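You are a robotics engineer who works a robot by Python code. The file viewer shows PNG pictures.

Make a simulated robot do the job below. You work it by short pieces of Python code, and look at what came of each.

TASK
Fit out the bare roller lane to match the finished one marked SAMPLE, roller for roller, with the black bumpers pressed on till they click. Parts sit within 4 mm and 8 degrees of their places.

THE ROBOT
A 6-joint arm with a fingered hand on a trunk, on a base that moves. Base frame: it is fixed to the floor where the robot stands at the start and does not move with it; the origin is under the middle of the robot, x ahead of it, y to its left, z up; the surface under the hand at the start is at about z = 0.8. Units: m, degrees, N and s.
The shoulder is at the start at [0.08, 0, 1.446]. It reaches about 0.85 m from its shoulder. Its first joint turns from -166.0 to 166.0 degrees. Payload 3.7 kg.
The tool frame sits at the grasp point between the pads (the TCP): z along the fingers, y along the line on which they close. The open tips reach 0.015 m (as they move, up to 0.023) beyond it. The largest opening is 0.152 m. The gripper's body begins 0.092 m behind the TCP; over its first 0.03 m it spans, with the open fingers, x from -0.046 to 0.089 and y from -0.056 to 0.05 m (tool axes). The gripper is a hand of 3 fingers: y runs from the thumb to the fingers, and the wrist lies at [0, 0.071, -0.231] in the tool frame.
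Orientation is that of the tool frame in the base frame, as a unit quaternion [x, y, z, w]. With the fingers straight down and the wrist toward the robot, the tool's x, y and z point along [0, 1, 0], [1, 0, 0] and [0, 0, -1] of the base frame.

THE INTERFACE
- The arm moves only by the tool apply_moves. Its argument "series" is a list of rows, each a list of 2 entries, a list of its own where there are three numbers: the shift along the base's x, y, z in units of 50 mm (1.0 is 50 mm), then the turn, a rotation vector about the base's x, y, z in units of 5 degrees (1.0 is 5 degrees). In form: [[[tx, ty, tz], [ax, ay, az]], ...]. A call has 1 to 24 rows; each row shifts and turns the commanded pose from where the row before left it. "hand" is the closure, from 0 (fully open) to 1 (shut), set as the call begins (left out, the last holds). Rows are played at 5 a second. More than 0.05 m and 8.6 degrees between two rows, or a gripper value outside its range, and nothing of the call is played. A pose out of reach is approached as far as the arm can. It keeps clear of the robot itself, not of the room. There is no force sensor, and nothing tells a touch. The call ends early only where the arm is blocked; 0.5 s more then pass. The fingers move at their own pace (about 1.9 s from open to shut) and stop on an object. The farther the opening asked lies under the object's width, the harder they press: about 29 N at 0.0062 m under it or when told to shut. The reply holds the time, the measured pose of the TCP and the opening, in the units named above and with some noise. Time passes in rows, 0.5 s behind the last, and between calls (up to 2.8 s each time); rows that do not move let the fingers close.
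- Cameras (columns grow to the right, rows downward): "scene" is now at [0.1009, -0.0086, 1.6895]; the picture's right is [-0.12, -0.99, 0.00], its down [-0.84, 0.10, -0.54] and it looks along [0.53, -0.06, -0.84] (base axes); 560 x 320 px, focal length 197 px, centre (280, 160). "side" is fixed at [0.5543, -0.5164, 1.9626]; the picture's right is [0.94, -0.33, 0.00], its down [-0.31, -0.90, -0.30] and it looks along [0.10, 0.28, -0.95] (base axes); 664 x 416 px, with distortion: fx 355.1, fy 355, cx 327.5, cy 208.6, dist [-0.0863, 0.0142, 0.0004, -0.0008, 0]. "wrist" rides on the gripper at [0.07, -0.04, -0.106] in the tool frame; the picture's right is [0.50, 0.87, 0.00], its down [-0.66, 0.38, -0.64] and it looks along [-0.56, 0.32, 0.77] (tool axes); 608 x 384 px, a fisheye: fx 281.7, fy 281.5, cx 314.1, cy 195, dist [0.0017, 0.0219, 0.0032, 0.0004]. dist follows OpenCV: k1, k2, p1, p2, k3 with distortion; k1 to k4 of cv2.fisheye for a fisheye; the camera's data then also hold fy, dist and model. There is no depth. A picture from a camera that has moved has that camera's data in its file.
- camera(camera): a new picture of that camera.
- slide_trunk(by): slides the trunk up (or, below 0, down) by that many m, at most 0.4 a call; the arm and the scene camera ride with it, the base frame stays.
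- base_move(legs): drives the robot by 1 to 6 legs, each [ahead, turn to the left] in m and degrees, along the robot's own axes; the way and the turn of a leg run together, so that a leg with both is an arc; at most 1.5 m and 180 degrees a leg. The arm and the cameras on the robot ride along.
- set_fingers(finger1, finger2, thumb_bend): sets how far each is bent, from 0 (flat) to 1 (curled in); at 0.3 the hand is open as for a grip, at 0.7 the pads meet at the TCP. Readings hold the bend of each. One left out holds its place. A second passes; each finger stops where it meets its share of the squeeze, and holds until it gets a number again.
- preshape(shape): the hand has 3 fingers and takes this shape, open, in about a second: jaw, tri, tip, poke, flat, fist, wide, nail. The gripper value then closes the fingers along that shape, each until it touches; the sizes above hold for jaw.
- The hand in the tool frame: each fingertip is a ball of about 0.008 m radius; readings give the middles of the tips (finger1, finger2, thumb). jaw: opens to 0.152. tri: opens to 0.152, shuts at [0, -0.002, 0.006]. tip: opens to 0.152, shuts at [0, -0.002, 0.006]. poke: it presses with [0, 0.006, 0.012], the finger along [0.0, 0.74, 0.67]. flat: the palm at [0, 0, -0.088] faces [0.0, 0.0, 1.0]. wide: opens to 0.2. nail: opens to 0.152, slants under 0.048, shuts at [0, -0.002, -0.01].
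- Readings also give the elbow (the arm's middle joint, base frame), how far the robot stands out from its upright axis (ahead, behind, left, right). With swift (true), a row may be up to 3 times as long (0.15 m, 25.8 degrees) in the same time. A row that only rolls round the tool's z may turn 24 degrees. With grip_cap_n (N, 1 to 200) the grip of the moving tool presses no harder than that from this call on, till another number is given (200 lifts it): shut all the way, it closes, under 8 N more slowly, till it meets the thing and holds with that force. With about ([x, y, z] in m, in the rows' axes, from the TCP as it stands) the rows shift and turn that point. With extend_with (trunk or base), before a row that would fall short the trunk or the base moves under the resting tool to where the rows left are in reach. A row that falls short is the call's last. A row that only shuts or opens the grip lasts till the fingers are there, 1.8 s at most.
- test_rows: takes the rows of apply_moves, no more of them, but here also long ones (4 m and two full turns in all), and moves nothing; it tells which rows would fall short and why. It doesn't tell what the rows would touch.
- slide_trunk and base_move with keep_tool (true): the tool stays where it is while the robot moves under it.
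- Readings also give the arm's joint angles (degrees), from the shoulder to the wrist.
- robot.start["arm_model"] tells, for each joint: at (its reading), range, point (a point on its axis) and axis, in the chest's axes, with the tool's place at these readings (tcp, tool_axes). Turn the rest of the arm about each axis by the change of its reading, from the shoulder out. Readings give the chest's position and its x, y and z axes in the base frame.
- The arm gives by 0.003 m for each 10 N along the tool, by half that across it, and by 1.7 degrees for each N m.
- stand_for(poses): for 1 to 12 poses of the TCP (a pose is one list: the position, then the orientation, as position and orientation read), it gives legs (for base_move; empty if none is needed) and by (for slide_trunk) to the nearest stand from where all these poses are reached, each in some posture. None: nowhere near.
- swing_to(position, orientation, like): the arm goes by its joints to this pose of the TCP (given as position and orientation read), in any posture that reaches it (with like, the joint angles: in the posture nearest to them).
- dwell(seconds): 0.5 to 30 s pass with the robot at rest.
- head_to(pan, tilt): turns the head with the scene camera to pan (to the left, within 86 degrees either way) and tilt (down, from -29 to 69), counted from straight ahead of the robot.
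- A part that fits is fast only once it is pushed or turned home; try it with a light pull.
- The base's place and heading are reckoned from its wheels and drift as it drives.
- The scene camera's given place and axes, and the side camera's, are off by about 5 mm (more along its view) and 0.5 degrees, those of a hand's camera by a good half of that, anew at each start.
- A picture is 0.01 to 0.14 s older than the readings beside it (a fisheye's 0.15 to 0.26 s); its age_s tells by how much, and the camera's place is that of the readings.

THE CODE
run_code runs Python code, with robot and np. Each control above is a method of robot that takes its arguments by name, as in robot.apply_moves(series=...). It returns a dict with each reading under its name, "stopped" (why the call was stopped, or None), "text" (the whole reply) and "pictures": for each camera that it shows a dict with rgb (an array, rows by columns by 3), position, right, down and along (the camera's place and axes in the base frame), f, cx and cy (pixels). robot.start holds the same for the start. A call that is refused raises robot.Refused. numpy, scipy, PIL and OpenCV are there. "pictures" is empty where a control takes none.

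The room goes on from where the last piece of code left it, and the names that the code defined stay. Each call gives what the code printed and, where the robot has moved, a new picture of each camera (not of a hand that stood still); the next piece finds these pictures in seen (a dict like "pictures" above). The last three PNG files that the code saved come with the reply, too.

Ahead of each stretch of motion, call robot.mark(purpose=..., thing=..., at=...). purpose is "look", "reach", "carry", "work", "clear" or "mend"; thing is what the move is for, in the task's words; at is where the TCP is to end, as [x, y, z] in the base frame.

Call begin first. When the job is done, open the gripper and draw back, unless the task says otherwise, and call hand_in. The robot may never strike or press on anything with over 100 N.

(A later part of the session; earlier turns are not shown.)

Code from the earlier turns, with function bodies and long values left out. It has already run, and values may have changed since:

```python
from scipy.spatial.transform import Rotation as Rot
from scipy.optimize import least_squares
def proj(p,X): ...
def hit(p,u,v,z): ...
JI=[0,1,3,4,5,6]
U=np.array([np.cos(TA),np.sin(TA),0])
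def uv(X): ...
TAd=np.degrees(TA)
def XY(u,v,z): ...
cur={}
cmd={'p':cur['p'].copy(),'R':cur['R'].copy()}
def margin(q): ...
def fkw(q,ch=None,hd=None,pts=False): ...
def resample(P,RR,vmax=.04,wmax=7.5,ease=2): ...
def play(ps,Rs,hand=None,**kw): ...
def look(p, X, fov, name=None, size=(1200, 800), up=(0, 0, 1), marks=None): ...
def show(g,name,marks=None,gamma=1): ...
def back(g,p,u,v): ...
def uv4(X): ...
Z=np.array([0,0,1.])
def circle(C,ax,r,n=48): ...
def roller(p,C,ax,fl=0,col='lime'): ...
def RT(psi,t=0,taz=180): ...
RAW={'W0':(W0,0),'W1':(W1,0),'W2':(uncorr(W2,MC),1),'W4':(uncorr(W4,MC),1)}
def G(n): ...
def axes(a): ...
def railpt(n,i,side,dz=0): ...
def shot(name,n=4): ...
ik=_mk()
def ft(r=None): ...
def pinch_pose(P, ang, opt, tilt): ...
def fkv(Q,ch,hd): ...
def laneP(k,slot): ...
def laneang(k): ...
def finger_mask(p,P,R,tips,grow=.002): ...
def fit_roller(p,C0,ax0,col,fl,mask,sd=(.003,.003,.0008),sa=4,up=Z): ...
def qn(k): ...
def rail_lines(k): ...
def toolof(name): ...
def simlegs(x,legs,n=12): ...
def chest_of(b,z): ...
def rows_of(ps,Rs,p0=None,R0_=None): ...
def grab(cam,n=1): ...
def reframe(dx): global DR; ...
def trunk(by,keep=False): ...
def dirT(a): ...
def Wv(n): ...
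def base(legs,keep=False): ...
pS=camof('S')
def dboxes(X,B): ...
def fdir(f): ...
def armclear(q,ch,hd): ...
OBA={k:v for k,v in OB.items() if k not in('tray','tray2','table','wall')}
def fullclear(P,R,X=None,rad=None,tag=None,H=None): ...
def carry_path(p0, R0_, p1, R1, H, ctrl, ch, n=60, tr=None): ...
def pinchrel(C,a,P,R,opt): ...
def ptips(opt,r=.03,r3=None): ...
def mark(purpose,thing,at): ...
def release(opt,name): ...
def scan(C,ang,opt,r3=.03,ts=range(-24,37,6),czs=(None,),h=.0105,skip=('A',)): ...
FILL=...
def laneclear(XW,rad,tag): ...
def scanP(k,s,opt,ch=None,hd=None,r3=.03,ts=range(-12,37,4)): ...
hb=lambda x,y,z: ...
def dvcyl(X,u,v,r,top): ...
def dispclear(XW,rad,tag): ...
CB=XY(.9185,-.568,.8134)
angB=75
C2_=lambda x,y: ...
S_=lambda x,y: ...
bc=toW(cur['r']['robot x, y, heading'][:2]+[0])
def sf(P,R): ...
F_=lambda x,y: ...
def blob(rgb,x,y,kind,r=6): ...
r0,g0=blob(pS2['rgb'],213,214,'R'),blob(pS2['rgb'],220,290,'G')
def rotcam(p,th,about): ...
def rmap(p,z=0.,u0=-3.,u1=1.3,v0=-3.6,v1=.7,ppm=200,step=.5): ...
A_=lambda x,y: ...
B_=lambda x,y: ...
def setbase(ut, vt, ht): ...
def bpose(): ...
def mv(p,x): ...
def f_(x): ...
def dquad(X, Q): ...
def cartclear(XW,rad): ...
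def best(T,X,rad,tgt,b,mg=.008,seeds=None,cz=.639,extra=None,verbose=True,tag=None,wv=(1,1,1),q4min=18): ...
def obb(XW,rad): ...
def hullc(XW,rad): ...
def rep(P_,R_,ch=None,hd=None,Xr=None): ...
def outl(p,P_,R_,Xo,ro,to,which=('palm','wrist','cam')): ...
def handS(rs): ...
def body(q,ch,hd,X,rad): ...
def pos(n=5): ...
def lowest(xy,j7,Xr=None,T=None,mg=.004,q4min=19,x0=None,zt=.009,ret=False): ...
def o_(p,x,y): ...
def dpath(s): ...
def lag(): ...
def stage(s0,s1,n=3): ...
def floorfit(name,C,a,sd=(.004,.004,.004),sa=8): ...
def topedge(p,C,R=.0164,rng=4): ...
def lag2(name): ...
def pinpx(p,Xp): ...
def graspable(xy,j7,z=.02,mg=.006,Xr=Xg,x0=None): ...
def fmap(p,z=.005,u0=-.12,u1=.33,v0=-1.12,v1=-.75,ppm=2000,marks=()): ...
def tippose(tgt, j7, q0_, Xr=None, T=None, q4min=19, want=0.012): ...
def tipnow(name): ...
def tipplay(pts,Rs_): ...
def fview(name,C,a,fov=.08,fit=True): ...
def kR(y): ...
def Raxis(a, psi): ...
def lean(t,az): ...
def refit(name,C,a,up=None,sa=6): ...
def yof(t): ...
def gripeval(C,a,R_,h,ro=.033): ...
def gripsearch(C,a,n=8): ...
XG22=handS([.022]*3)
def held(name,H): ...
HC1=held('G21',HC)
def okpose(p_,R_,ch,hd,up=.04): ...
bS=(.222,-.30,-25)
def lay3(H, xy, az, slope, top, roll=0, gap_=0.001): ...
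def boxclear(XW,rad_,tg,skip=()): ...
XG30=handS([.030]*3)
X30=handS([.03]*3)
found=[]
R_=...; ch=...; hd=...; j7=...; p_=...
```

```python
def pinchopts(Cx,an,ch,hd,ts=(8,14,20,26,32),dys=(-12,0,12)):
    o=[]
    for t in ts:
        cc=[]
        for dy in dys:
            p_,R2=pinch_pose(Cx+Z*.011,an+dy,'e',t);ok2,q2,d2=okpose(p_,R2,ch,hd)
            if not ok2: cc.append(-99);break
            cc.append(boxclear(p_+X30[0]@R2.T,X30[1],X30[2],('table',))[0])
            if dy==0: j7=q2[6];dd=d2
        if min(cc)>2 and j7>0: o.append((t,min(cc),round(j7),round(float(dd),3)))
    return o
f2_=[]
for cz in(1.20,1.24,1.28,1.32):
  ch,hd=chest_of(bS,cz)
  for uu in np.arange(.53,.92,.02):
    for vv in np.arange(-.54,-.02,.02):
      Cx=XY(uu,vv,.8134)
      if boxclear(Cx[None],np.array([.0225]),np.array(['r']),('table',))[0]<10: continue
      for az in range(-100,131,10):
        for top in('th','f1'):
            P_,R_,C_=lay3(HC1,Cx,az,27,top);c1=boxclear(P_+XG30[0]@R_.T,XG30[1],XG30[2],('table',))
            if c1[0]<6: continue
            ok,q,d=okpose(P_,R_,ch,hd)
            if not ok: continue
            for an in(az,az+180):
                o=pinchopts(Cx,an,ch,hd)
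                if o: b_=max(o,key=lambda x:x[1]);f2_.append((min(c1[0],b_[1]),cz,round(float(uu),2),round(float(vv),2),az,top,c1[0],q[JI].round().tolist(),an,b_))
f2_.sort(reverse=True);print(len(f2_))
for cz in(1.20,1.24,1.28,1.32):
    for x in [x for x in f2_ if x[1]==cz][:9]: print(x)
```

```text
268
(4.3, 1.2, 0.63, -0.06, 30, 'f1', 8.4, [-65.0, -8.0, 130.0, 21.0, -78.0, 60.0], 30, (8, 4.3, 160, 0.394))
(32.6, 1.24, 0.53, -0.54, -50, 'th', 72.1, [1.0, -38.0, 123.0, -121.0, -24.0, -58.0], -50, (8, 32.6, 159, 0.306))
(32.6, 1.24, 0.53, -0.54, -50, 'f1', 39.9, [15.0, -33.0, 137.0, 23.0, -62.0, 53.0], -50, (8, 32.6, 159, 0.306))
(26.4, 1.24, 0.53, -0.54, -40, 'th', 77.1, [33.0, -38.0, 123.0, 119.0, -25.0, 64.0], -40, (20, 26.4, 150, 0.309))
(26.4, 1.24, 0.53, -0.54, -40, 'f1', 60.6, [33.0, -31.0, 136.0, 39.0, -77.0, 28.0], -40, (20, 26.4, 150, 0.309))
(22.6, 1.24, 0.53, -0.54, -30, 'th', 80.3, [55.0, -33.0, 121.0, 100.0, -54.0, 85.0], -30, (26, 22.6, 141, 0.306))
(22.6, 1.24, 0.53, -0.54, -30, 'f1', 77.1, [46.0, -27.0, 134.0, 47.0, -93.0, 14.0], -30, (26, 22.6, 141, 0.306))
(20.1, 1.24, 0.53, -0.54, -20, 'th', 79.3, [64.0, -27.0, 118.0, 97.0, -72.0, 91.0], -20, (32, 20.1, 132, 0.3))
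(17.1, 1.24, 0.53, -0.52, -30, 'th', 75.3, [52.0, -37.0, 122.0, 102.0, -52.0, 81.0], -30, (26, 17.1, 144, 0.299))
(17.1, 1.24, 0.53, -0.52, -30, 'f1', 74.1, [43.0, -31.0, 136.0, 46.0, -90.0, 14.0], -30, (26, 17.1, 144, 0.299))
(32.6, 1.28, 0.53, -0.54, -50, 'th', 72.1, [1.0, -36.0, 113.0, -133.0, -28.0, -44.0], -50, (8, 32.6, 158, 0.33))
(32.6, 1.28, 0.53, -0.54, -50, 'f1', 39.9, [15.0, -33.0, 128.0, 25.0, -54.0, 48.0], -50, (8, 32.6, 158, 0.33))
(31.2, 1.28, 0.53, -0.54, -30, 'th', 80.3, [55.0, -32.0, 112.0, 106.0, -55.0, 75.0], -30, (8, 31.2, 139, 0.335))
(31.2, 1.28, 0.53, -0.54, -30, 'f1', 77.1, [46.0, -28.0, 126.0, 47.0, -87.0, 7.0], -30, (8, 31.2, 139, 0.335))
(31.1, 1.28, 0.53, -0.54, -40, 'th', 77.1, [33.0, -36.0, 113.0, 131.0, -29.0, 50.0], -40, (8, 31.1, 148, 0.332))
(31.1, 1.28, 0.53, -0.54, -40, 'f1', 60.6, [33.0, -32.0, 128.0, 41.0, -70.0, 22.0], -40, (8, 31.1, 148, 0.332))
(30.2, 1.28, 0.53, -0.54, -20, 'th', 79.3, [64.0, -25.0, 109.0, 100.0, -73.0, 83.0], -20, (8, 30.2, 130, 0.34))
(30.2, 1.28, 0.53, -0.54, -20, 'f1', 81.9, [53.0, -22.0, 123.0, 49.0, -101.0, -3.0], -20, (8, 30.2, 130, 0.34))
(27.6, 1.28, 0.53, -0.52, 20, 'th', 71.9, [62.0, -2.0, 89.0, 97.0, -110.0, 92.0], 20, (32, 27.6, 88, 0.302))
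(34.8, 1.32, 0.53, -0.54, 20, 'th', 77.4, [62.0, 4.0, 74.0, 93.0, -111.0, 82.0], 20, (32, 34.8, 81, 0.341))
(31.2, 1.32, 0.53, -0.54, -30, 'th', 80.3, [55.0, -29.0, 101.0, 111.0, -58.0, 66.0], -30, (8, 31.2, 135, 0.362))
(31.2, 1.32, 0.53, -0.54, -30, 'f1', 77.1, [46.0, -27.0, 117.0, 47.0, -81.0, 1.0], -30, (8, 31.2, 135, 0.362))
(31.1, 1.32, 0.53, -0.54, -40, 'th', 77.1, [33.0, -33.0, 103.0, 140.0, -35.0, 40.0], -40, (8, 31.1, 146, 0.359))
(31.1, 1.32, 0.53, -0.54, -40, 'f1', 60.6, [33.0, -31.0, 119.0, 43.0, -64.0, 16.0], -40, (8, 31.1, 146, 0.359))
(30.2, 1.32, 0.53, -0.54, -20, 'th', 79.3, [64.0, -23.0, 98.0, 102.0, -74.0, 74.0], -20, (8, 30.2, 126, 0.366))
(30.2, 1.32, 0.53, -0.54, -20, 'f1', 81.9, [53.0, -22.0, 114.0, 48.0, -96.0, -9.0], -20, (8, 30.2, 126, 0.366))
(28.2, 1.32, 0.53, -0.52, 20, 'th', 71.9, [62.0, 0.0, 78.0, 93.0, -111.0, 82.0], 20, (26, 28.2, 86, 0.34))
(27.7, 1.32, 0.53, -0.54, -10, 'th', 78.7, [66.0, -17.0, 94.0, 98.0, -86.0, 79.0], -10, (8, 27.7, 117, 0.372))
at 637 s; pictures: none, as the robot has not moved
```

```python
g2_=[x for x in f2_ if x[2]>=.58 and x[3]>-.5]
for x in g2_[:30]: print(x)
for cz in(1.24,1.32):
    ch,hd=chest_of(bS,cz)
    for uu,vv,an in((.83,-.40,110),(.83,-.40,100),(.80,-.30,110),(.83,-.42,90),(.60,-.06,25),(.62,-.07,20),(.62,-.07,15)):
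        o=[]
        for t in(0,8,14,20,26,32,38):
            p_,R2=pinch_pose(XY(uu,vv,.8244),an,'e',t);ok2,q2,d2=okpose(p_,R2,ch,hd);o.append((t,int(ok2),boxclear(p_+X30[0]@R2.T,X30[1],X30[2],('table',))[0],None if q2 is None else (round(q2[5]),round(q2[6])),round(float(d2),3)))
        print(cz,uu,vv,an,o)
```

```text
(12.2, 1.32, 0.85, -0.38, -70, 'f1', 12.2, [-41.0, 38.0, 35.0, -48.0, -49.0, 157.0], 110, (32, 24.7, 18, 0.58))
(9.4, 1.28, 0.83, -0.14, 70, 'f1', 9.6, [-24.0, 38.0, 44.0, 45.0, -98.0, -25.0], 70, (32, 9.4, 92, 0.518))
(9.4, 1.24, 0.83, -0.14, 70, 'f1', 9.6, [-24.0, 36.0, 56.0, 47.0, -106.0, -17.0], 70, (32, 9.4, 95, 0.502))
(9.3, 1.32, 0.85, -0.3, -60, 'f1', 9.3, [-50.0, 35.0, 40.0, -46.0, -49.0, 153.0], 120, (32, 23.0, 16, 0.582))
(8.2, 1.32, 0.83, -0.2, -50, 'f1', 10.6, [-60.0, 35.0, 42.0, -46.0, -50.0, 153.0], 130, (32, 8.2, 18, 0.577))
(4.4, 1.28, 0.83, -0.16, 70, 'f1', 9.4, [-22.0, 39.0, 43.0, 45.0, -100.0, -27.0], 70, (32, 4.4, 90, 0.512))
(4.3, 1.28, 0.63, -0.06, 30, 'f1', 8.4, [-65.0, -12.0, 115.0, 23.0, -61.0, 52.0], 30, (8, 4.3, 158, 0.428))
(4.3, 1.24, 0.63, -0.06, 30, 'f1', 8.4, [-65.0, -11.0, 123.0, 22.0, -69.0, 56.0], 30, (8, 4.3, 159, 0.41))
(4.3, 1.2, 0.63, -0.06, 30, 'f1', 8.4, [-65.0, -8.0, 130.0, 21.0, -78.0, 60.0], 30, (8, 4.3, 160, 0.394))
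(3.3, 1.32, 0.85, -0.28, -60, 'f1', 9.3, [-52.0, 39.0, 34.0, -49.0, -48.0, 158.0], 120, (32, 3.3, 19, 0.58))
1.24 0.83 -0.4 110 [(0, 0, 40.2, None, 0.636), (8, 0, 49.7, None, 0.607), (14, 0, 40.3, (-121, 32), 0.587), (20, 0, 28.6, (-122, 31), 0.568), (26, 0, 16.9, (-121, 30), 0.55), (32, 0, 5.7, (-120, 28), 0.535), (38, 0, -3.8, (-117, 25), 0.522)]
1.24 0.83 -0.4 100 [(0, 0, 37.5, None, 0.63), (8, 0, 47.3, (-115, 42), 0.599), (14, 0, 40.5, (-119, 43), 0.577), (20, 0, 28.8, (-119, 43), 0.556), (26, 0, 17.1, (-118, 41), 0.536), (32, 0, 5.6, (-116, 39), 0.519), (38, 0, -4.6, (-113, 36), 0.504)]
1.24 0.8 -0.3 110 [(0, 0, 27.5, (-121, 48), 0.598), (8, 0, 33.8, (-126, 50), 0.567), (14, 0, 31.3, (-126, 49), 0.545), (20, 0, 20.2, (-125, 48), 0.524), (26, 0, 8.9, (-122, 46), 0.505), (32, 0, -2.6, (-119, 43), 0.488), (38, 0, -14.0, (-116, 39), 0.473)]
1.24 0.83 -0.42 90 [(0, 0, 36.6, None, 0.627), (8, 0, 46.5, (-114, 50), 0.595), (14, 0, 36.8, (-116, 52), 0.571), (20, 0, 25.8, (-116, 51), 0.549), (26, 0, 14.1, (-115, 50), 0.529), (32, 0, 2.4, (-112, 47), 0.51), (38, 0, -9.0, (-108, 44), 0.494)]
1.24 0.6 -0.06 25 [(0, 1, 16.8, (-92, 167), 0.384), (8, 1, 12.6, (-94, 166), 0.389), (14, 1, 8.0, (-95, 165), 0.397), (20, 1, 3.8, (-96, 164), 0.407), (26, 1, -1.0, (-97, 164), 0.419), (32, 1, -7.4, (-97, 163), 0.433), (38, 1, -12.8, (-97, 163), 0.449)]
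1.24 0.62 -0.07 20 [(0, 1, 4.6, (-91, 169), 0.39), (8, 1, 11.9, (-93, 168), 0.397), (14, 1, 18.0, (-95, 167), 0.406), (20, 1, 16.7, (-96, 166), 0.417), (26, 1, 10.5, (-96, 166), 0.43), (32, 1, 3.9, (-97, 165), 0.445), (38, 1, -4.0, (-97, 165), 0.461)]
1.24 0.62 -0.07 15 [(0, 0, 2.9, (-90, 173), 0.388), (8, 0, 10.4, (-93, 172), 0.398), (14, 0, 16.7, (-95, 171), 0.409), (20, 0, 19.4, (-96, 171), 0.422), (26, 1, 12.6, (-97, 170), 0.437), (32, 1, 4.7, (-98, 169), 0.453), (38, 1, -4.0, (-98, 169), 0.471)]
1.32 0.83 -0.4 110 [(0, 0, 40.2, None, 0.663), (8, 0, 49.7, None, 0.635), (14, 0, 40.3, None, 0.615), (20, 0, 28.6, (-105, 21), 0.598), (26, 0, 16.9, (-107, 20), 0.582), (32, 0, 5.7, (-106, 18), 0.568), (38, 1, -3.8, (-104, 15), 0.558)]
1.32 0.83 -0.4 100 [(0, 0, 37.5, None, 0.657), (8, 0, 47.3, None, 0.627), (14, 0, 40.5, (-98, 31), 0.606), (20, 1, 28.8, (-105, 33), 0.586), (26, 1, 17.1, (-105, 32), 0.569), (32, 1, 5.6, (-103, 29), 0.553), (38, 1, -4.6, (-100, 26), 0.541)]
1.32 0.8 -0.3 110 [(0, 0, 27.5, None, 0.627), (8, 0, 33.8, (-109, 39), 0.597), (14, 0, 31.3, (-112, 39), 0.576), (20, 0, 20.2, (-112, 38), 0.556), (26, 0, 8.9, (-110, 35), 0.539), (32, 0, -2.6, (-107, 32), 0.524), (38, 1, -14.0, (-104, 29), 0.512)]
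1.32 0.83 -0.42 90 [(0, 0, 36.6, None, 0.654), (8, 0, 46.5, None, 0.623), (14, 1, 36.8, (-99, 40), 0.601), (20, 1, 25.8, (-102, 41), 0.58), (26, 1, 14.1, (-101, 40), 0.561), (32, 1, 2.4, (-99, 37), 0.545), (38, 1, -9.0, (-96, 34), 0.531)]
1.32 0.6 -0.06 25 [(0, 1, 16.8, (-75, 163), 0.427), (8, 1, 12.6, (-78, 165), 0.431), (14, 1, 8.0, (-79, 167), 0.438), (20, 1, 3.8, (-80, 168), 0.448), (26, 1, -1.0, (-82, 169), 0.46), (32, 1, -7.4, (-82, 170), 0.474), (38, 0, -12.8, (-83, 171), 0.49)]
1.32 0.62 -0.07 20 [(0, 1, 4.6, (-74, 166), 0.433), (8, 1, 11.9, (-77, 168), 0.438), (14, 1, 18.0, (-79, 169), 0.446), (20, 1, 16.7, (-80, 170), 0.457), (26, 0, 10.5, (-81, 171), 0.469), (32, 0, 3.9, (-82, 172), 0.484), (38, 0, -4.0, (-83, 173), 0.501)]
1.32 0.62 -0.07 15 [(0, 0, 2.9, (-74, 171), 0.431), (8, 0, 10.4, (-77, 173), 0.439), (14, 0, 16.7, (-79, 174), 0.449), (20, 0, 19.4, (-81, 175), 0.461), (26, 0, 12.6, (-82, 176), 0.476), (32, 0, 4.7, (-84, 176), 0.492), (38, 0, -4.0, (-84, 177), 0.51)]
at 637 s; pictures: none, as the robot has not moved
```

```python
pS7={**pS,'rgb':grab('side',8)['rgb']}
print('old stand',uv4(bc),r0,g0)
A0=hit(pS7,*r0,.262);B0=hit(pS7,*g0,.242);print('button, lamp from the centre',uv4(A0-bc),uv4(B0-bc))
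def basefix(p,guess):
    c=XY(guess[0],guess[1],0);Q=Rot.from_euler('z',guess[2],degrees=True).as_matrix();w=proj(p,c+Q@(A0-bc*[1,1,0]));rb=blob(p['rgb'],int(round(w[0])),int(round(w[1])),'R');A1=hit(p,*rb,.262)
    w2=proj(p,c+Q@(B0-bc*[1,1,0]));print('button seen - expected',uv4(A1-(c+Q@(A0-bc*[1,1,0]))),'lamp px',w2.round(1))
    g_=look(p,c+Z*.24,.7,None,(900,900),up=U);show(g_,'a.png',[(circle(c+Z*.235,Z+U*1e-4,.262,90),'lime'),c+Q@(A0-bc*[1,1,0]),c+Q@(B0-bc*[1,1,0])],.9);return A1
A1=basefix(pS7,bpose());print(bpose())
ch,hd=chest_of((.222,-.293,-25),1.24)
for uu,vv,az in((.83,-.44,-85),(.835,-.44,-88),(.83,-.46,-88)):
  for sl in(16,20,24):
    P_,R_,C_=lay3(HC1,XY(uu,vv,0),az,sl,'f1');q,d=ik(P_,R_,ch,hd)
    print(uu,vv,az,sl,None if q is None else q[JI].round(),round(d,3),boxclear(P_+XG22[0]@R_.T,XG22[1],XG22[2]),boxclear(P_+XG30[0]@R_.T,XG30[1],XG30[2]),boxclear(P_+XG30[0]@R_.T,XG30[1],XG30[2],('table',)),None if q is None else armclear(q,ch,hd))
```

```text
old stand [ 0.2248 -0.0078  0.    ] (np.float64(213.05514316012724), np.float64(213.98409331919407)) (np.float64(219.50774288433257), np.float64(289.7976468552643))
button, lamp from the centre [-0.0816  0.1849  0.262 ] [-0.0856 -0.1939  0.242 ]
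button seen - expected [0.0075 0.0031 0.    ] lamp px [191.9 294.8]
[  0.18407753  -0.31541633 -97.8       ]
0.83 -0.44 -85 16 [-38.  40.  39. -58. -63. 161.] 0.592 (-3.9, 'th', 'table') (-5.9, 'th', 'table') (25.1, 'cam', 'tape') (np.float64(-0.003483985561457917), 'lane6')
0.83 -0.44 -85 20 [-37.  39.  46. -52. -65. 155.] 0.583 (0.4, 'th', 'table') (-1.5, 'th', 'table') (29.5, 'wrist', 'label') (np.float64(0.005477164960894218), 'lane6')
0.83 -0.44 -85 24 [-36.  38.  52. -46. -67. 151.] 0.574 (3.5, 'th', 'table') (-0.5, 'th', 'table') (33.0, 'wrist', 'label') (np.float64(0.015130253014487081), 'lane6')
0.835 -0.44 -88 16 [-38.  50.  18. -63. -60. 173.] 0.607 (-3.9, 'th', 'table') (-5.9, 'th', 'table') (17.7, 'wrist', 'label') (np.float64(0.017215292977272305), 'lane6')
0.835 -0.44 -88 20 [-37.  45.  34. -55. -64. 163.] 0.597 (0.4, 'th', 'table') (-1.5, 'th', 'table') (21.2, 'wrist', 'label') (np.float64(0.018259968670181183), 'lane6')
0.835 -0.44 -88 24 [-36.  42.  42. -49. -66. 157.] 0.588 (3.5, 'th', 'table') (-0.5, 'th', 'table') (25.4, 'wrist', 'label') (np.float64(0.02521965156733493), 'lane6')
0.83 -0.46 -88 16 [-36.  44.  32. -60. -62. 164.] 0.599 (-3.9, 'th', 'table') (-5.9, 'th', 'table') (21.6, 'cam', 'tape') (np.float64(0.00501444710726201), 'lane6')
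0.83 -0.46 -88 20 [-35.  41.  41. -53. -64. 158.] 0.59 (0.4, 'th', 'table') (-1.5, 'th', 'table') (27.3, 'cam', 'tape') (np.float64(0.011772448351388333), 'lane6')
0.83 -0.46 -88 24 [-34.  40.  48. -47. -66. 154.] 0.581 (3.5, 'th', 'table') (-0.5, 'th', 'table') (32.8, 'cam', 'tape') (np.float64(0.01903661330896935), 'lane5')
at 637 s; pictures: a.png
```

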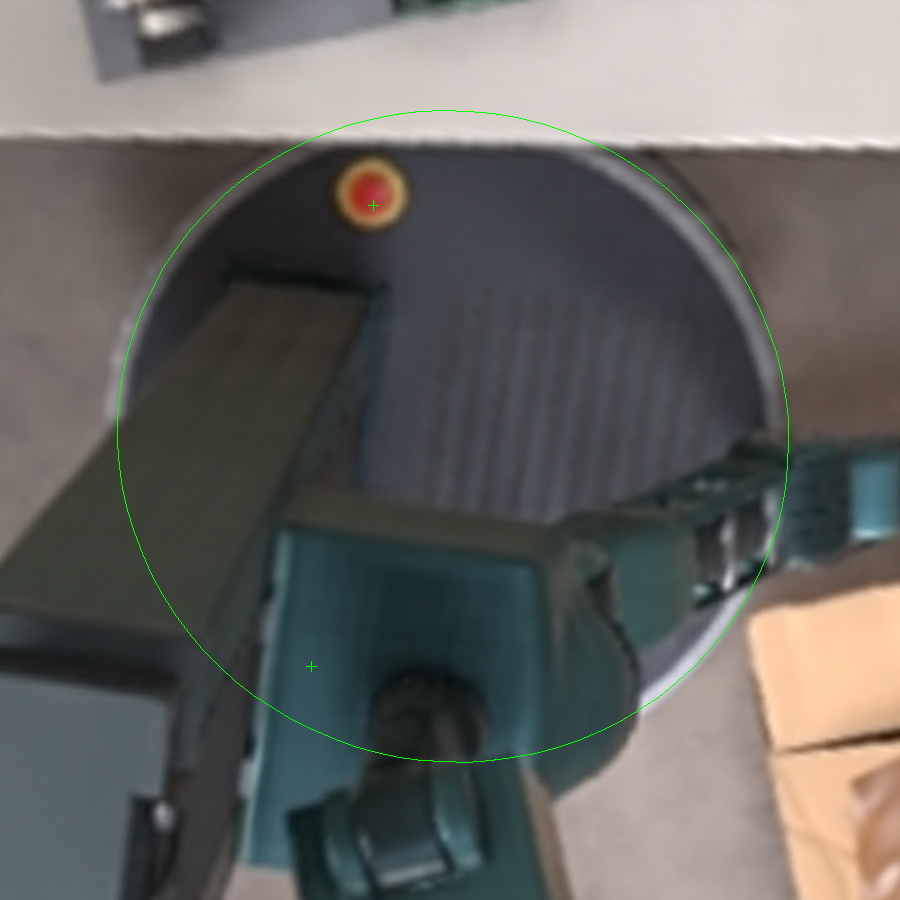

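```python
LG=[[-.055,10],[0,35],[.044,20],[0,8]];bE=simlegs(bpose()+[.004,.004,0],LG)[-1];print(bE)
chE,hdE=chest_of(bE,1.24);qE,dE=ik(XY(.80,-.42,1.0),RT(165,10,-15),chE,hdE);print(qE[JI].round(),dE)
mark('mend','white roller from the floor',XY(.80,-.42,1.0))
trunk(.4);ft();trunk(.2);ft()
qa=cur['q'].copy();s=np.linspace(0,1,30);Pj,Rj,_=fkv(qa+np.outer(s,qE-qa),cur['ch'],cur['hd']);Pj=Pj+np.outer(1-s,cmd['p']-Pj[0]);Rj[0]=cmd['R']
ps,Rs=resample(list(Pj),list(Rj),vmax=.035,wmax=6);print(len(ps),uv(ps[-1]),min(boxclear(a_+XG22[0]@b_.T,XG22[1],XG22[2]) for a_,b_ in zip(ps,Rs)))
sw=[]
for b in simlegs(bpose(),LG,6):
    ch,hd=chest_of(b,1.24);P_,R_=fkw(qE,ch,hd);sw.append((boxclear(P_+XG22[0]@R_.T,XG22[1],XG22[2]),round(armclear(qE,ch,hd)[0],3)))
print(min(sw),min(x[1] for x in sw))
assert abs(qE[6]-qa[6])<60 and min(sw)[0][0]>40
play(ps,Rs);ft()
```

```text
[  0.22288248  -0.28629612 -24.8       ]
[ -14.   52.   88.   -2. -111. -177.] 0.4849223251969492
t 642.3 [ 0.1496 -0.9155  0.5186] [ 0.1498 -0.9152  0.5189] [ 0.12634901 -0.33989447  1.0395    ] [ -11.    25.7   70.9  -20.   -56.  -160.3]
t 642.3 r [21.8 22.5 21.6] z [6.3 6.4 4. ] bend [0.63, 0.63, 0.62] stopped None
t 645.4 [ 0.1496 -0.9161  0.7199] [ 0.1497 -0.9157  0.7198] [ 0.12485202 -0.33975651  1.2402    ] [ -11.    25.7   70.7  -20.   -55.8 -160.3]
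t 645.4 r [21.8 22.5 21.6] z [5.1 6.4 4. ] bend [0.63, 0.63, 0.62] stopped None
11 [ 0.221 -0.905  1.   ] (359.4, 'wrist', 'table')
((67.1, 'th', 'bF'), np.float64(0.112)) 0.065
t 647.6 err [-18.3 -18.2 -74. ] [-3.02  1.8  -7.52] q [ -13.1   45.3   83.9   -6.9  -96.5 -172.3] chest [ 0.12484949 -0.33985647  1.2402    ] bend [0.63, 0.63, 0.62] open 0.03
t 647.6 r [21.8 22.5 21.6] z [5.1 6.4 4. ] bend [0.63, 0.63, 0.62] stopped None
at 648 s; pictures: scene, wrist, side
```

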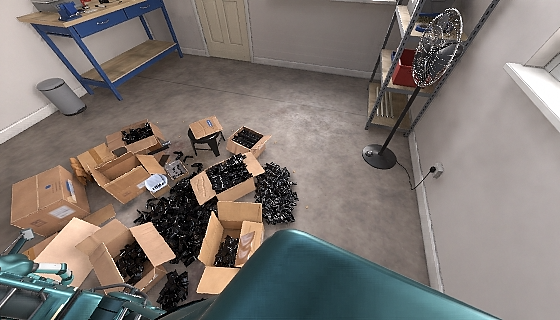

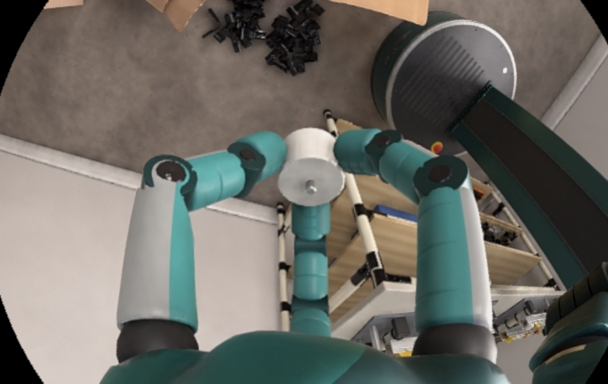

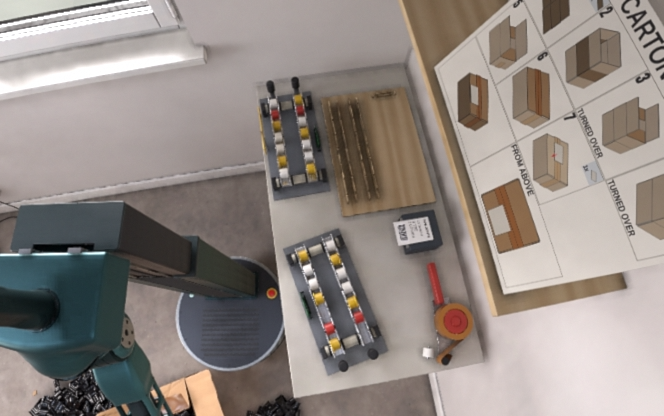

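```python
print(cur['r']['text'][:500])
P_=toolof('x') if False else None
pf,Rf=fkw(cur['q']);cmd['p']=(cur['p']+pf)/2;cmd['R']=cur['R'].copy()
qE,dE=ik(XY(.80,-.42,1.0),RT(135,14,-15),chE,hdE);print(qE[JI].round(),dE)
qa=cur['q'].copy();s=np.linspace(0,1,30);Pj,Rj,_=fkv(qa+np.outer(s,qE-qa),cur['ch'],cur['hd']);Pj=Pj+np.outer(1-s,cmd['p']-Pj[0]);Rj[0]=cmd['R']
ps,Rs=resample(list(Pj),list(Rj),vmax=.035,wmax=7);print(len(ps),uv(ps[-1]),min(margin(ik(a_,b_,cur['ch'],cur['hd'])[0]) for a_,b_ in zip(ps,Rs)))
print(robot.test_rows(series=rows_of(ps,Rs))['text'])
sw=[]
for b in simlegs(bpose(),LG,6):
    ch,hd=chest_of(b,1.24);P_,R_=fkw(qE,ch,hd);sw.append((boxclear(P_+XG22[0]@R_.T,XG22[1],XG22[2]),round(armclear(qE,ch,hd)[0],3)))
print(min(sw),min(x[1] for x in sw))
```

```text
time: 647.6
position: [0.0774, -0.9428, 0.9262]
orientation: [0.121, 0.991, 0.059, -0.003]
opening: 0.03
shape: jaw
bend: [0.63, 0.63, 0.62]
fingertips: [[0.0188, 0.0111, 0.0051], [-0.0193, 0.0116, 0.0064], [-0.0008, -0.0216, 0.004]]
joint angles: [-13.1, 45.3, 0.0, 83.9, -6.9, -96.5, -172.3]
elbow: [0.1014, -0.6768, 1.0232]
out of reach, approached as far as the arm can: row 8 (row 8: joint 6 at its end (1 is at the shoulder); short by 0.011 m and 2.0 degrees)
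joints allow a turn about the tool
[ -18.   56.   78.  -24. -113. -158.] 0.5143746355418537
6 [ 0.221 -0.905  1.   ] 0.759374761486896
every row is in reach
fingertips at the last pose, as now bent (base frame): [[0.087, -0.904, 1.001], [0.118, -0.926, 0.995], [0.083, -0.941, 0.991]]
((44.4, 'wrist', 'shelf'), np.float64(0.032)) 0.032
at 648 s; pictures: scene, wrist, side
```

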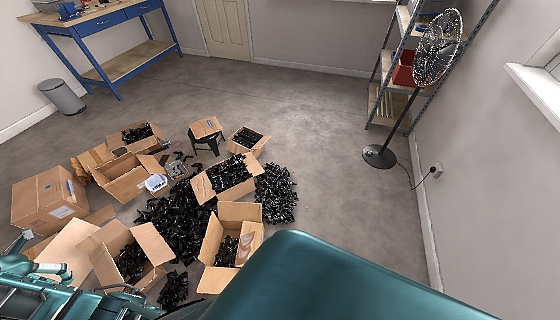

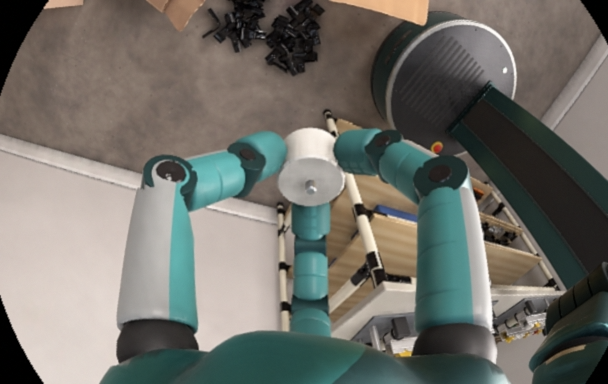

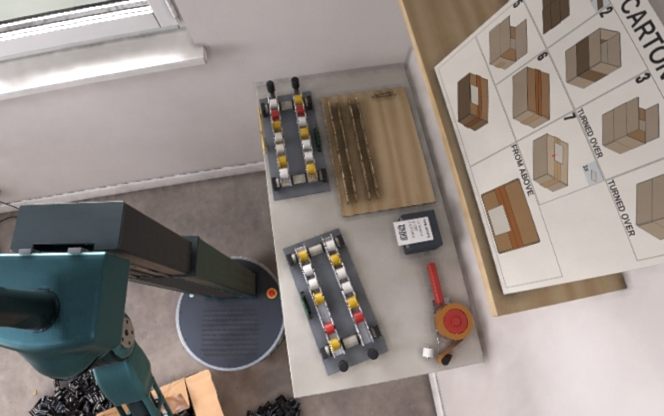

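```python
qE=np.array([-12,36,0,100,-8,-88,-150.]);P_,R_=fkw(qE,chE,hdE);print(uv(P_),uv(R_[:,2]))
qa=cur['q'].copy();Pj,Rj,_=fkv(qa+np.outer(s,qE-qa),cur['ch'],cur['hd']);Pj=Pj+np.outer(1-s,cmd['p']-Pj[0]);Rj[0]=cmd['R']
ps,Rs=resample(list(Pj),list(Rj),vmax=.035,wmax=7);t_=robot.test_rows(series=rows_of(ps,Rs))['text'];print(len(ps),t_[:40])
sw=[]
for b in simlegs(bpose(),LG,6):
    ch,hd=chest_of(b,1.24);P_,R_=fkw(qE,ch,hd);sw.append((boxclear(P_+XG22[0]@R_.T,XG22[1],XG22[2]),round(armclear(qE,ch,hd)[0],3)))
print(min(sw),min(x[1] for x in sw))
assert t_.startswith('every') and min(sw)[0][0]>45 and min(x[1] for x in sw)>.05
play(ps,Rs);assert lag()[0]<12
base(LG);print(bpose());ft()
shot('H1',4);pS8={**pS,'rgb':grab('side',6)['rgb']};A1=basefix(pS8,bpose())
```

```text
[ 0.835 -0.427  0.936] [ 0.264  0.154 -0.952]
7 every row is in reach
fingertips at the 
((4.1, 'f1', 'bF'), np.float64(0.085)) 0.057
Traceback (most recent call last):
  File "code352", line 8, in <module>
    assert t_.startswith('every') and min(sw)[0][0]>45 and min(x[1] for x in sw)>.05
           ^^^^^^^^^^^^^^^^^^^^^^^^^^^^^^^^^^^^^^^^^^^^^^^^^^^^^^^^^^^^^^^^^^^^^^^^^
AssertionError
at 648 s; pictures: scene, wrist, side
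```

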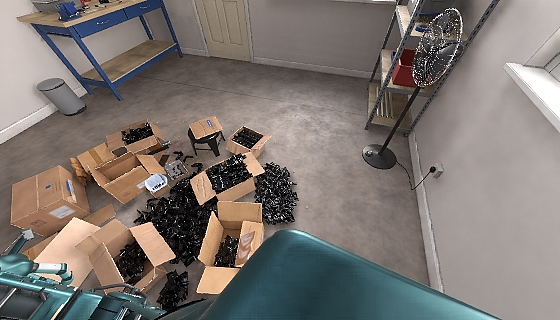

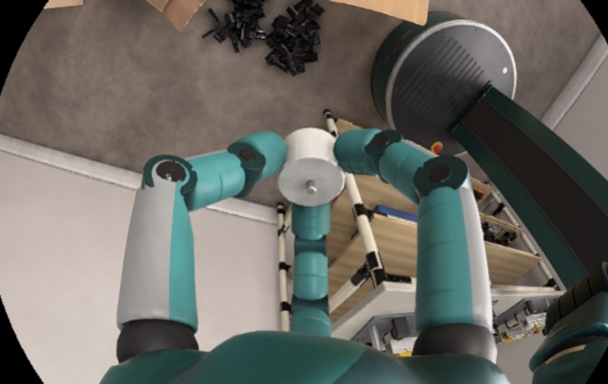

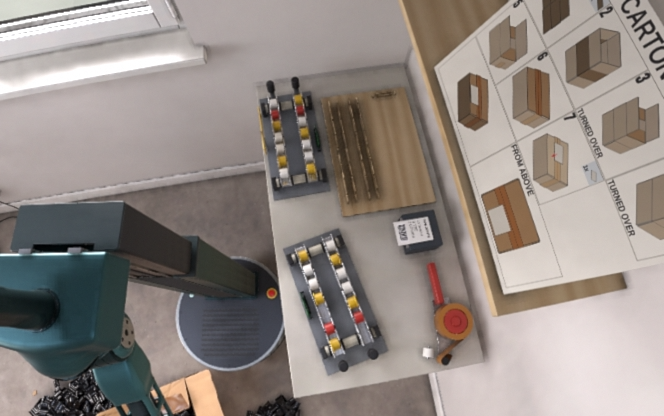

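```python
qE,dE=ik(XY(.80,-.42,.99),fkw(np.array([-12,36,0,100,-8,-88,-150.]),chE,hdE)[1],chE,hdE);print(qE[JI].round())
qa=cur['q'].copy();Pj,Rj,_=fkv(qa+np.outer(s,qE-qa),cur['ch'],cur['hd']);Pj=Pj+np.outer(1-s,cmd['p']-Pj[0]);Rj[0]=cmd['R']
ps,Rs=resample(list(Pj),list(Rj),vmax=.035,wmax=7);mm=min(margin(ik(a_,b_,cur['ch'],cur['hd'])[0]) for a_,b_ in zip(ps,Rs));print(len(ps),mm)
sw=[]
for b in simlegs(bpose(),LG,6):
    ch,hd=chest_of(b,1.24);P_,R_=fkw(qE,ch,hd);sw.append((boxclear(P_+XG22[0]@R_.T,XG22[1],XG22[2]),round(armclear(qE,ch,hd)[0],3)))
print(min(sw),min(x[1] for x in sw))
assert mm>0 and margin(qE)>5 and min(sw)[0][0]>45 and min(x[1] for x in sw)>.05
play(ps,Rs);assert lag()[0]<14
base(LG);print(bpose());ft()
shot('H1',4);pS8={**pS,'rgb':grab('side',6)['rgb']};A1=basefix(pS8,bpose())
```

```text
[ -12.   38.  112.   -8. -102. -152.]
7 0.882929709681008
((52.7, 'f1', 'bF'), np.float64(0.084)) 0.058
t 649.5 err [ 1.  -0.7 -0.1] [ 0.05 -0.1   0.25] q [ -11.7   38.3  111.5   -7.7 -101.7 -152.2] chest [ 0.12485455 -0.33965654  1.2402    ] bend [0.63, 0.63, 0.62] open 0.0299
t 654.6 base [ 0.2121 -0.2915  0.    ] -26.2 tcp [ 0.7914 -0.4356  0.9909]
[  0.21212136  -0.29151771 -26.2       ]
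t 654.6 r [21.4 21.3 21.6] z [5.9 5.3 4. ] bend [0.63, 0.63, 0.62] stopped None
button seen - expected [0.0074 0.0113 0.    ] lamp px [205.  341.4]
at 655 s; pictures: scene, wrist, side, a.png
```

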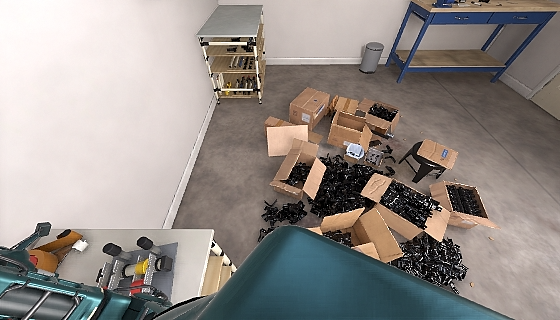

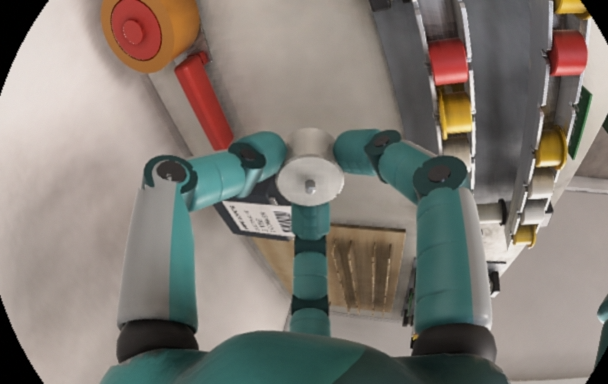

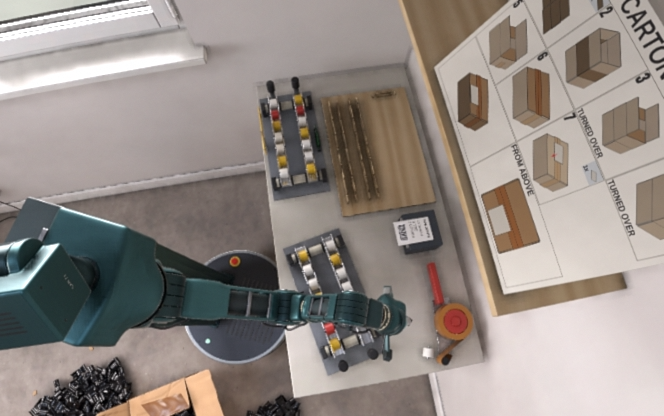

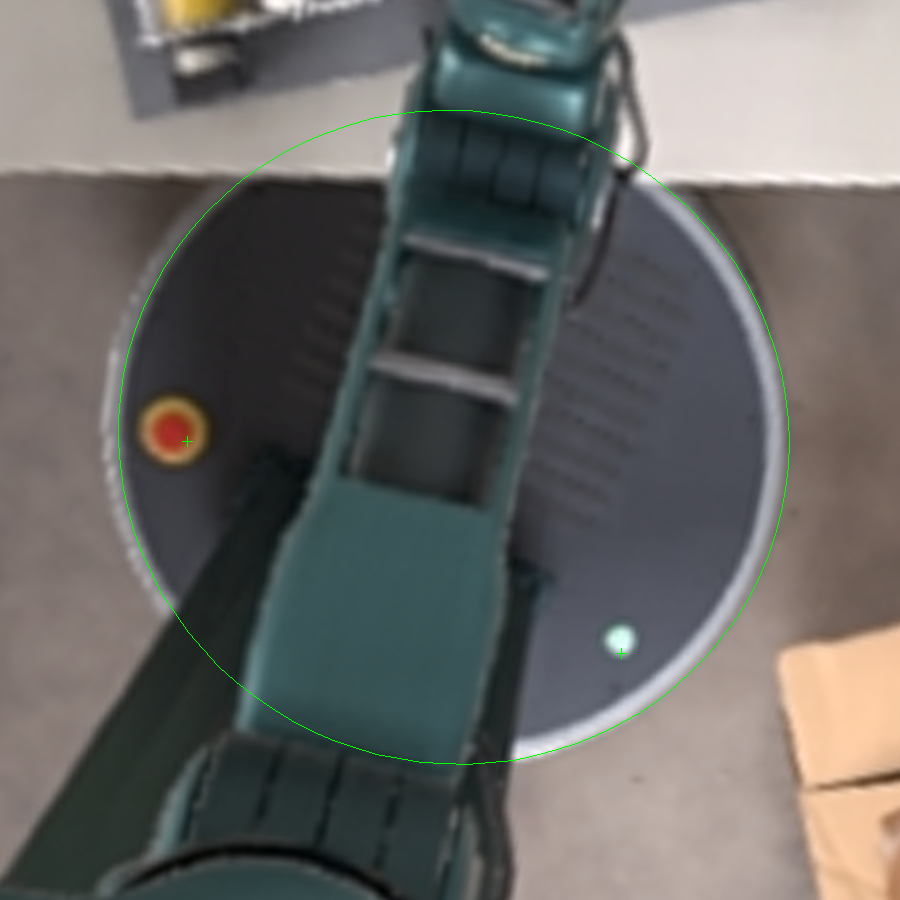

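```python
H1=Wv('H1')
def lanemarks(p):
    mk=rail_lines(1)+rail_lines(-1)
    for (k,s_),c in FILL.items(): mk+=roller(p,railpt(qn(k),s_-4,0,-.0063),axes(G(qn(k))[3])[1],k if c=='Y' else 0)
    return mk
g_=look(H1,XY(.67,-.41,.876),.22,None,(1000,900),up=U);show(g_,'a.png',lanemarks(g_),.9)
```

```text
at 655 s; pictures: a.png
```

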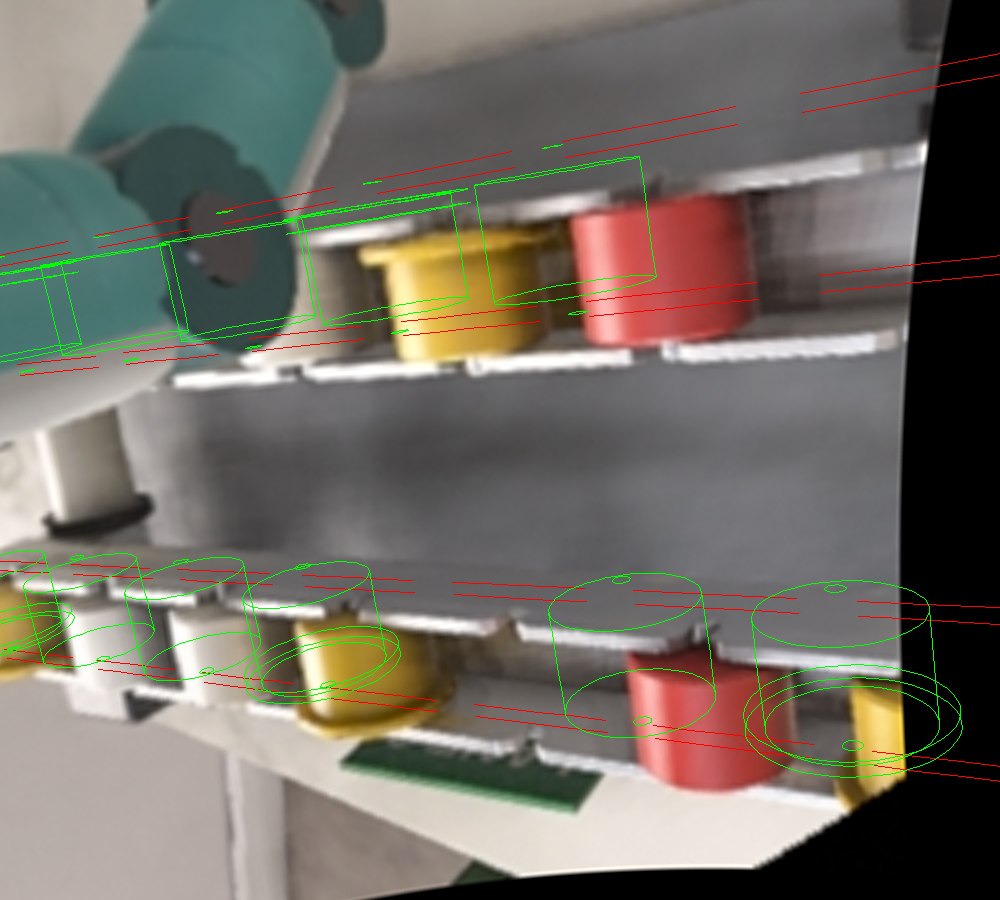

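```python
import io,contextlib
def rollerfix(name,dx0,which,sd=.004):
    p=Wv(name);P=toolof(name);m=finger_mask(p,*P,cur['r']['fingertips']);Q=Rot.from_euler('z',dx0[2]).as_matrix();A_,B_,W_=[],[],[]
    for k,s_ in which:
        c=FILL[(k,s_)];M=railpt(qn(k),s_-4,0,-.0063);C=Q@M+[dx0[0],dx0[1],0];a=Q@axes(G(qn(k))[3])[1]
        with contextlib.redirect_stdout(io.StringIO()):
            for it in range(3):
                C,a,e=fit_roller(p,C,a,c,k if c=='Y' else 0,m,sd=(sd,sd,.0003),sa=1);C[2]=M[2]
        print(k,s_,c,'off',uv4((C-M)*1e3).round(1),len(e));A_.append(M);B_.append(C);W_.append(min(1,len(e)/30)*.15/np.linalg.norm(C-p['position']))
    return np.array(A_),np.array(B_),np.array(W_)
d0=hit(H1,*back(g_,H1,668,268),.8763)-railpt('qF',-2,0,-.0063);print(uv4(d0))
A_,B_,W_=rollerfix('H1',[d0[0],d0[1],0],[(1,2),(1,3),(-1,2),(-1,4)])
def fitplanar(A_,B_,W_,th0=0,sth=.03):
    c=A_.mean(0)*[1,1,0]
    def f(x): return np.r_[(((A_-c)@Rot.from_euler('z',x[2]).as_matrix().T+c+[x[0],x[1],0]-B_)[:,:2]*W_[:,None]).ravel()/.0007,(x[2]-th0)/sth]
    r=least_squares(f,np.zeros(3),x_scale=[1e-3,1e-3,1e-2],loss='soft_l1');x=r.x;t=c+[x[0],x[1],0]-Rot.from_euler('z',x[2]).as_matrix()@c;print('shift',uv4(np.r_[x[:2],0]*1e3).round(1),'turn %.2f'%np.degrees(x[2]),'res',(r.fun*.7).round(1));return [t[0],t[1],x[2]]
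dx=fitplanar(A_,B_,W_)
b=bpose();c=XY(b[0],b[1],0);Q=Rot.from_euler('z',b[2],degrees=True).as_matrix();Ae,Be=c+Q@(A0-bc),c+Q@(B0-bc);w2=proj(pS8,Be);B1=hit(pS8,*blob(pS8['rgb'],int(round(w2[0]))+1,int(round(w2[1])),'G'),.242)
print('side camera: base is really off by',uv4((A1+B1-Ae-Be)/2),'turned by %.2f'%np.degrees(np.arctan2(*(A1-B1)[1::-1])-np.arctan2(*(Ae-Be)[1::-1])))
# the same turn from the lever between base and lane
db=-(A1+B1-Ae-Be)/2;Ab=np.vstack([A_,(A1+B1)/2]);Bb=np.vstack([B_,(Ae+Be)/2]);dx=fitplanar(Ab,Bb,np.r_[W_,.35])
```

```text
[-0.0056 -0.022  -0.0003]
1 2 R off [ -5.7 -20.8   0. ] 87
1 3 Y off [ -3.7 -27.9   0. ] 51
-1 2 R off [ -6.2 -18.1   0. ] 55
-1 4 Y off [ -7.3 -22.6   0. ] 64
shift [ -5.6 -21.4   0. ] turn -0.09 res [-0.  -0.4 -0.5  4.2 -0.  -2.   1.   0.5 -0. ]
side camera: base is really off by [0.0094 0.0064 0.    ] turned by 1.18
shift [ -4.9 -17.8   0. ] turn -1.38 res [-0.4 -0.4 -0.2  4.2 -0.4 -0.8  1.7  1.6  2.5 -0.9 -0.6]
at 655 s; pictures: none, as the robot has not moved
```

```python
dx=fitplanar(Ab,Bb,np.r_[W_*[1,.1,1,.3],.35],np.radians(-1.2),.01)
def reframe_all(dx,names):
    Q=Rot.from_euler('z',-dx[2]).as_matrix();reframe(dx)
    for n in names:
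        p,F=RAW[n];p=dict(p);p['position']=Q@(p['position']-[dx[0],dx[1],0])
        for k in('right','down','along'): p[k]=Q@p[k]
        RAW[n]=(p,F)
reframe_all(dx,['H1']);print(bpose(),uv4(cur['p']),uv4(cmd['p']))
H1=Wv('H1');g_=look(H1,XY(.67,-.40,.876),.2,None,(1200,1000),up=U);show(g_,'a.png',lanemarks(g_),.9)
mk=[(circle(XY(1.013,-.493,.856),Z+U*1e-4,.057,40),'lime'),(np.array([XY(.733,-.0965,.807),XY(1.066,-.0965,.807)]),'lime'),(np.array([XY(.733,-.0965,.807),XY(.733,.39,.807)]),'lime')]
g_=look(H1,XY(.9,-.35,.82),.7,None,(1100,800),up=Z);show(g_,'b.png',mk,.9)
```

```text
shift [ -4.8 -16.8   0. ] turn -1.37 res [-0.3  0.2 -0.   0.5 -0.2 -0.2  0.6  0.6  2.6 -0.6 -0.2]
[  0.2147222   -0.2829828  -24.83197351] [ 0.7973 -0.4132  0.9909] [ 0.7973 -0.4132  0.9909]
at 655 s; pictures: a.png, b.png
```

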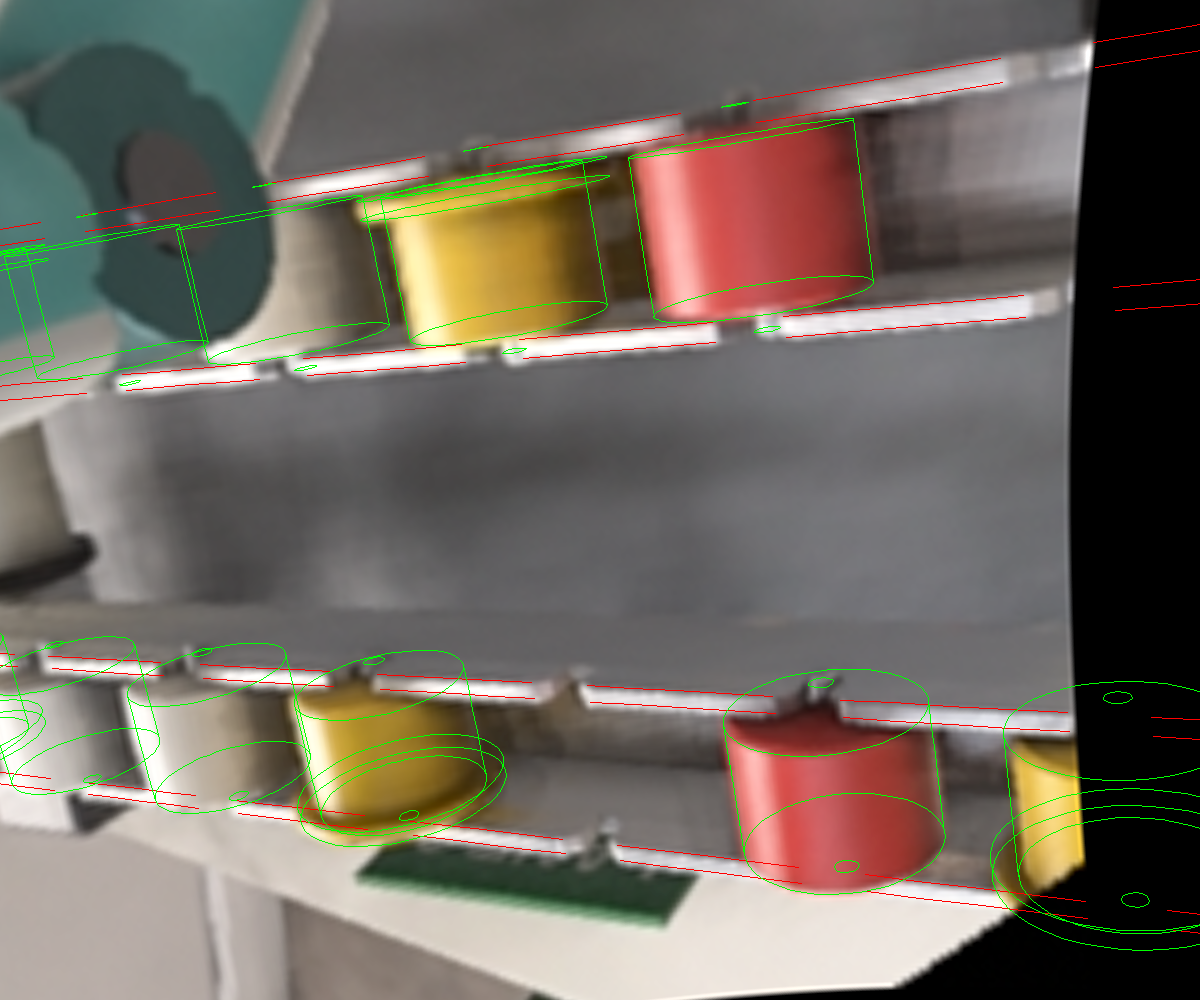

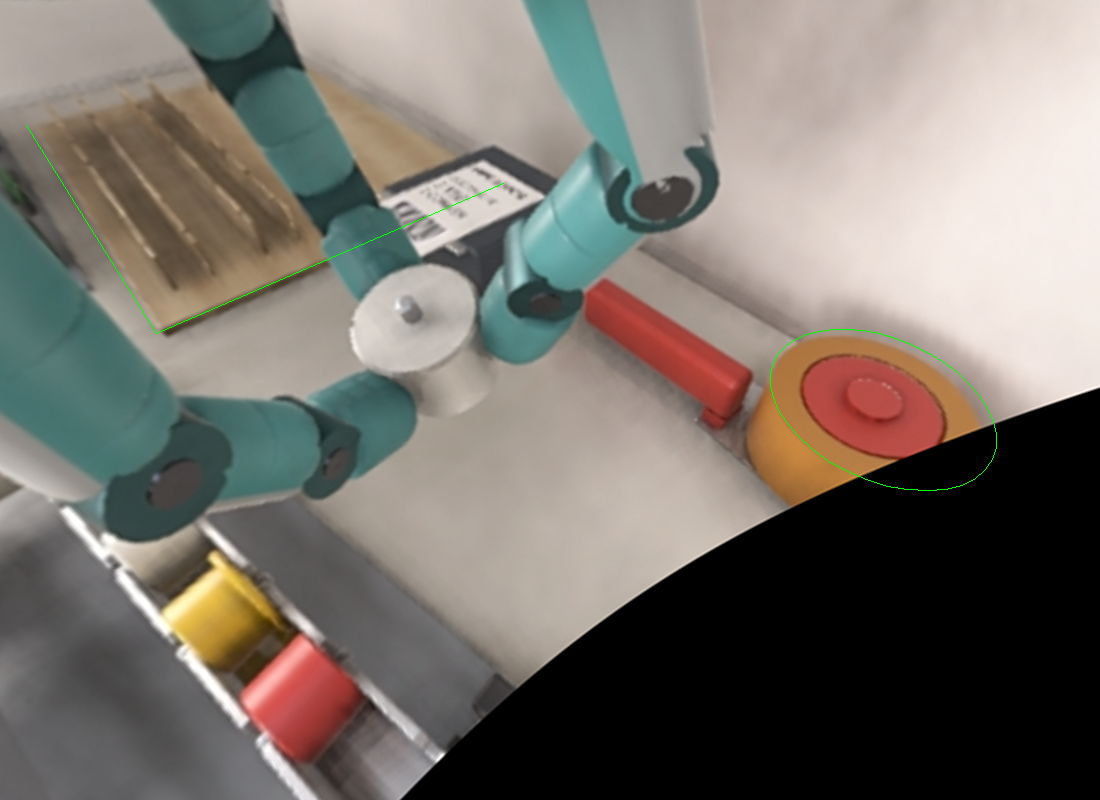

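```python
HC2=held('H2',HC1)
bN_=np.r_[uv4(cur['ch'])[:2],cur['hd']-TAd];print(bN_)
for cz in(1.16,1.18,1.20,1.22,1.24,1.26,1.28,1.30,1.32,1.34):
    ch,hd=chest_of(bN_,cz);oB=[]
    for t in(34,36,38,40,42,44):
        p_,R_=pinch_pose(CB+Z*.011,angB,'e',t);ok,q,d=okpose(p_,R_,ch,hd,.028)
        if ok: oB.append((t,round(armclear(q,ch,hd)[0]*1e3)))
    P_,R_,C_=lay3(HC2,XY(.83,-.44,0),-86,26,'f1');q,d=ik(P_,R_,ch,hd)
    print(cz,'lay',None if q is None else (round(float(d),3),round(armclear(q,ch,hd)[0]*1e3),round(q[6])),'B',oB,'far1',[x[0] for x in scanP(1,1,'e',ch,hd,ts=range(16,45,4))],'C',[x[0] for x in pinchopts(XY(.83,-.44,.8134),94,ch,hd,(14,17,20,23,26),(-8,0,8))],'near3',[x[0] for x in scanP(-1,3,'e',ch,hd,ts=range(16,45,4))])
```

```text
roller fit: shift (axial, along, up) mm [-0.3  0.3 -0.5] axis deg [0.8 0.1] n 22 rms px 0.34
roller fit: shift (axial, along, up) mm [0.  0.1 0. ] axis deg [-0.2  0.2] n 22 rms px 0.24
roller fit: shift (axial, along, up) mm [-0.1  0.  -0.1] axis deg [-0.1  0.2] n 22 rms px 0.24
in hand [-0.5  0.5 11.9] [-0.062  0.097 -0.993]
[  0.2185      -0.2809     -24.83197351]
1.16 lay (0.537, -27, 137) B [(36, 76), (38, 65), (40, 55), (42, 46), (44, 39)] far1 [] C [] near3 []
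1.18 lay (0.545, -12, 140) B [(38, 74), (40, 65), (42, 56), (44, 48)] far1 [] C [] near3 []
1.2 lay (0.553, 3, 143) B [(40, 73), (42, 65), (44, 58)] far1 [] C [] near3 []
1.22 lay (0.562, 14, 146) B [(42, 70), (44, 64)] far1 [44] C [] near3 []
1.24 lay (0.572, 20, 149) B [(44, 67)] far1 [36, 40, 44] C [] near3 []
1.26 lay (0.582, 27, 153) B [] far1 [28, 32, 36, 40, 44] C [] near3 []
1.28 lay (0.593, 34, 159) B [] far1 [28, 32, 36, 40, 44] C [] near3 [40, 44]
1.3 lay (0.604, 42, 167) B [] far1 [28, 32, 36, 40, 44] C [] near3 [32, 36, 40, 44]
1.32 lay None B [] far1 [28, 32, 36, 40, 44] C [23, 26] near3 [20, 24, 28, 32, 36, 40, 44]
1.34 lay None B [] far1 [28, 32, 36, 40, 44] C [26] near3 [20, 24, 28, 32, 36, 40, 44]
at 655 s; pictures: d.png
```

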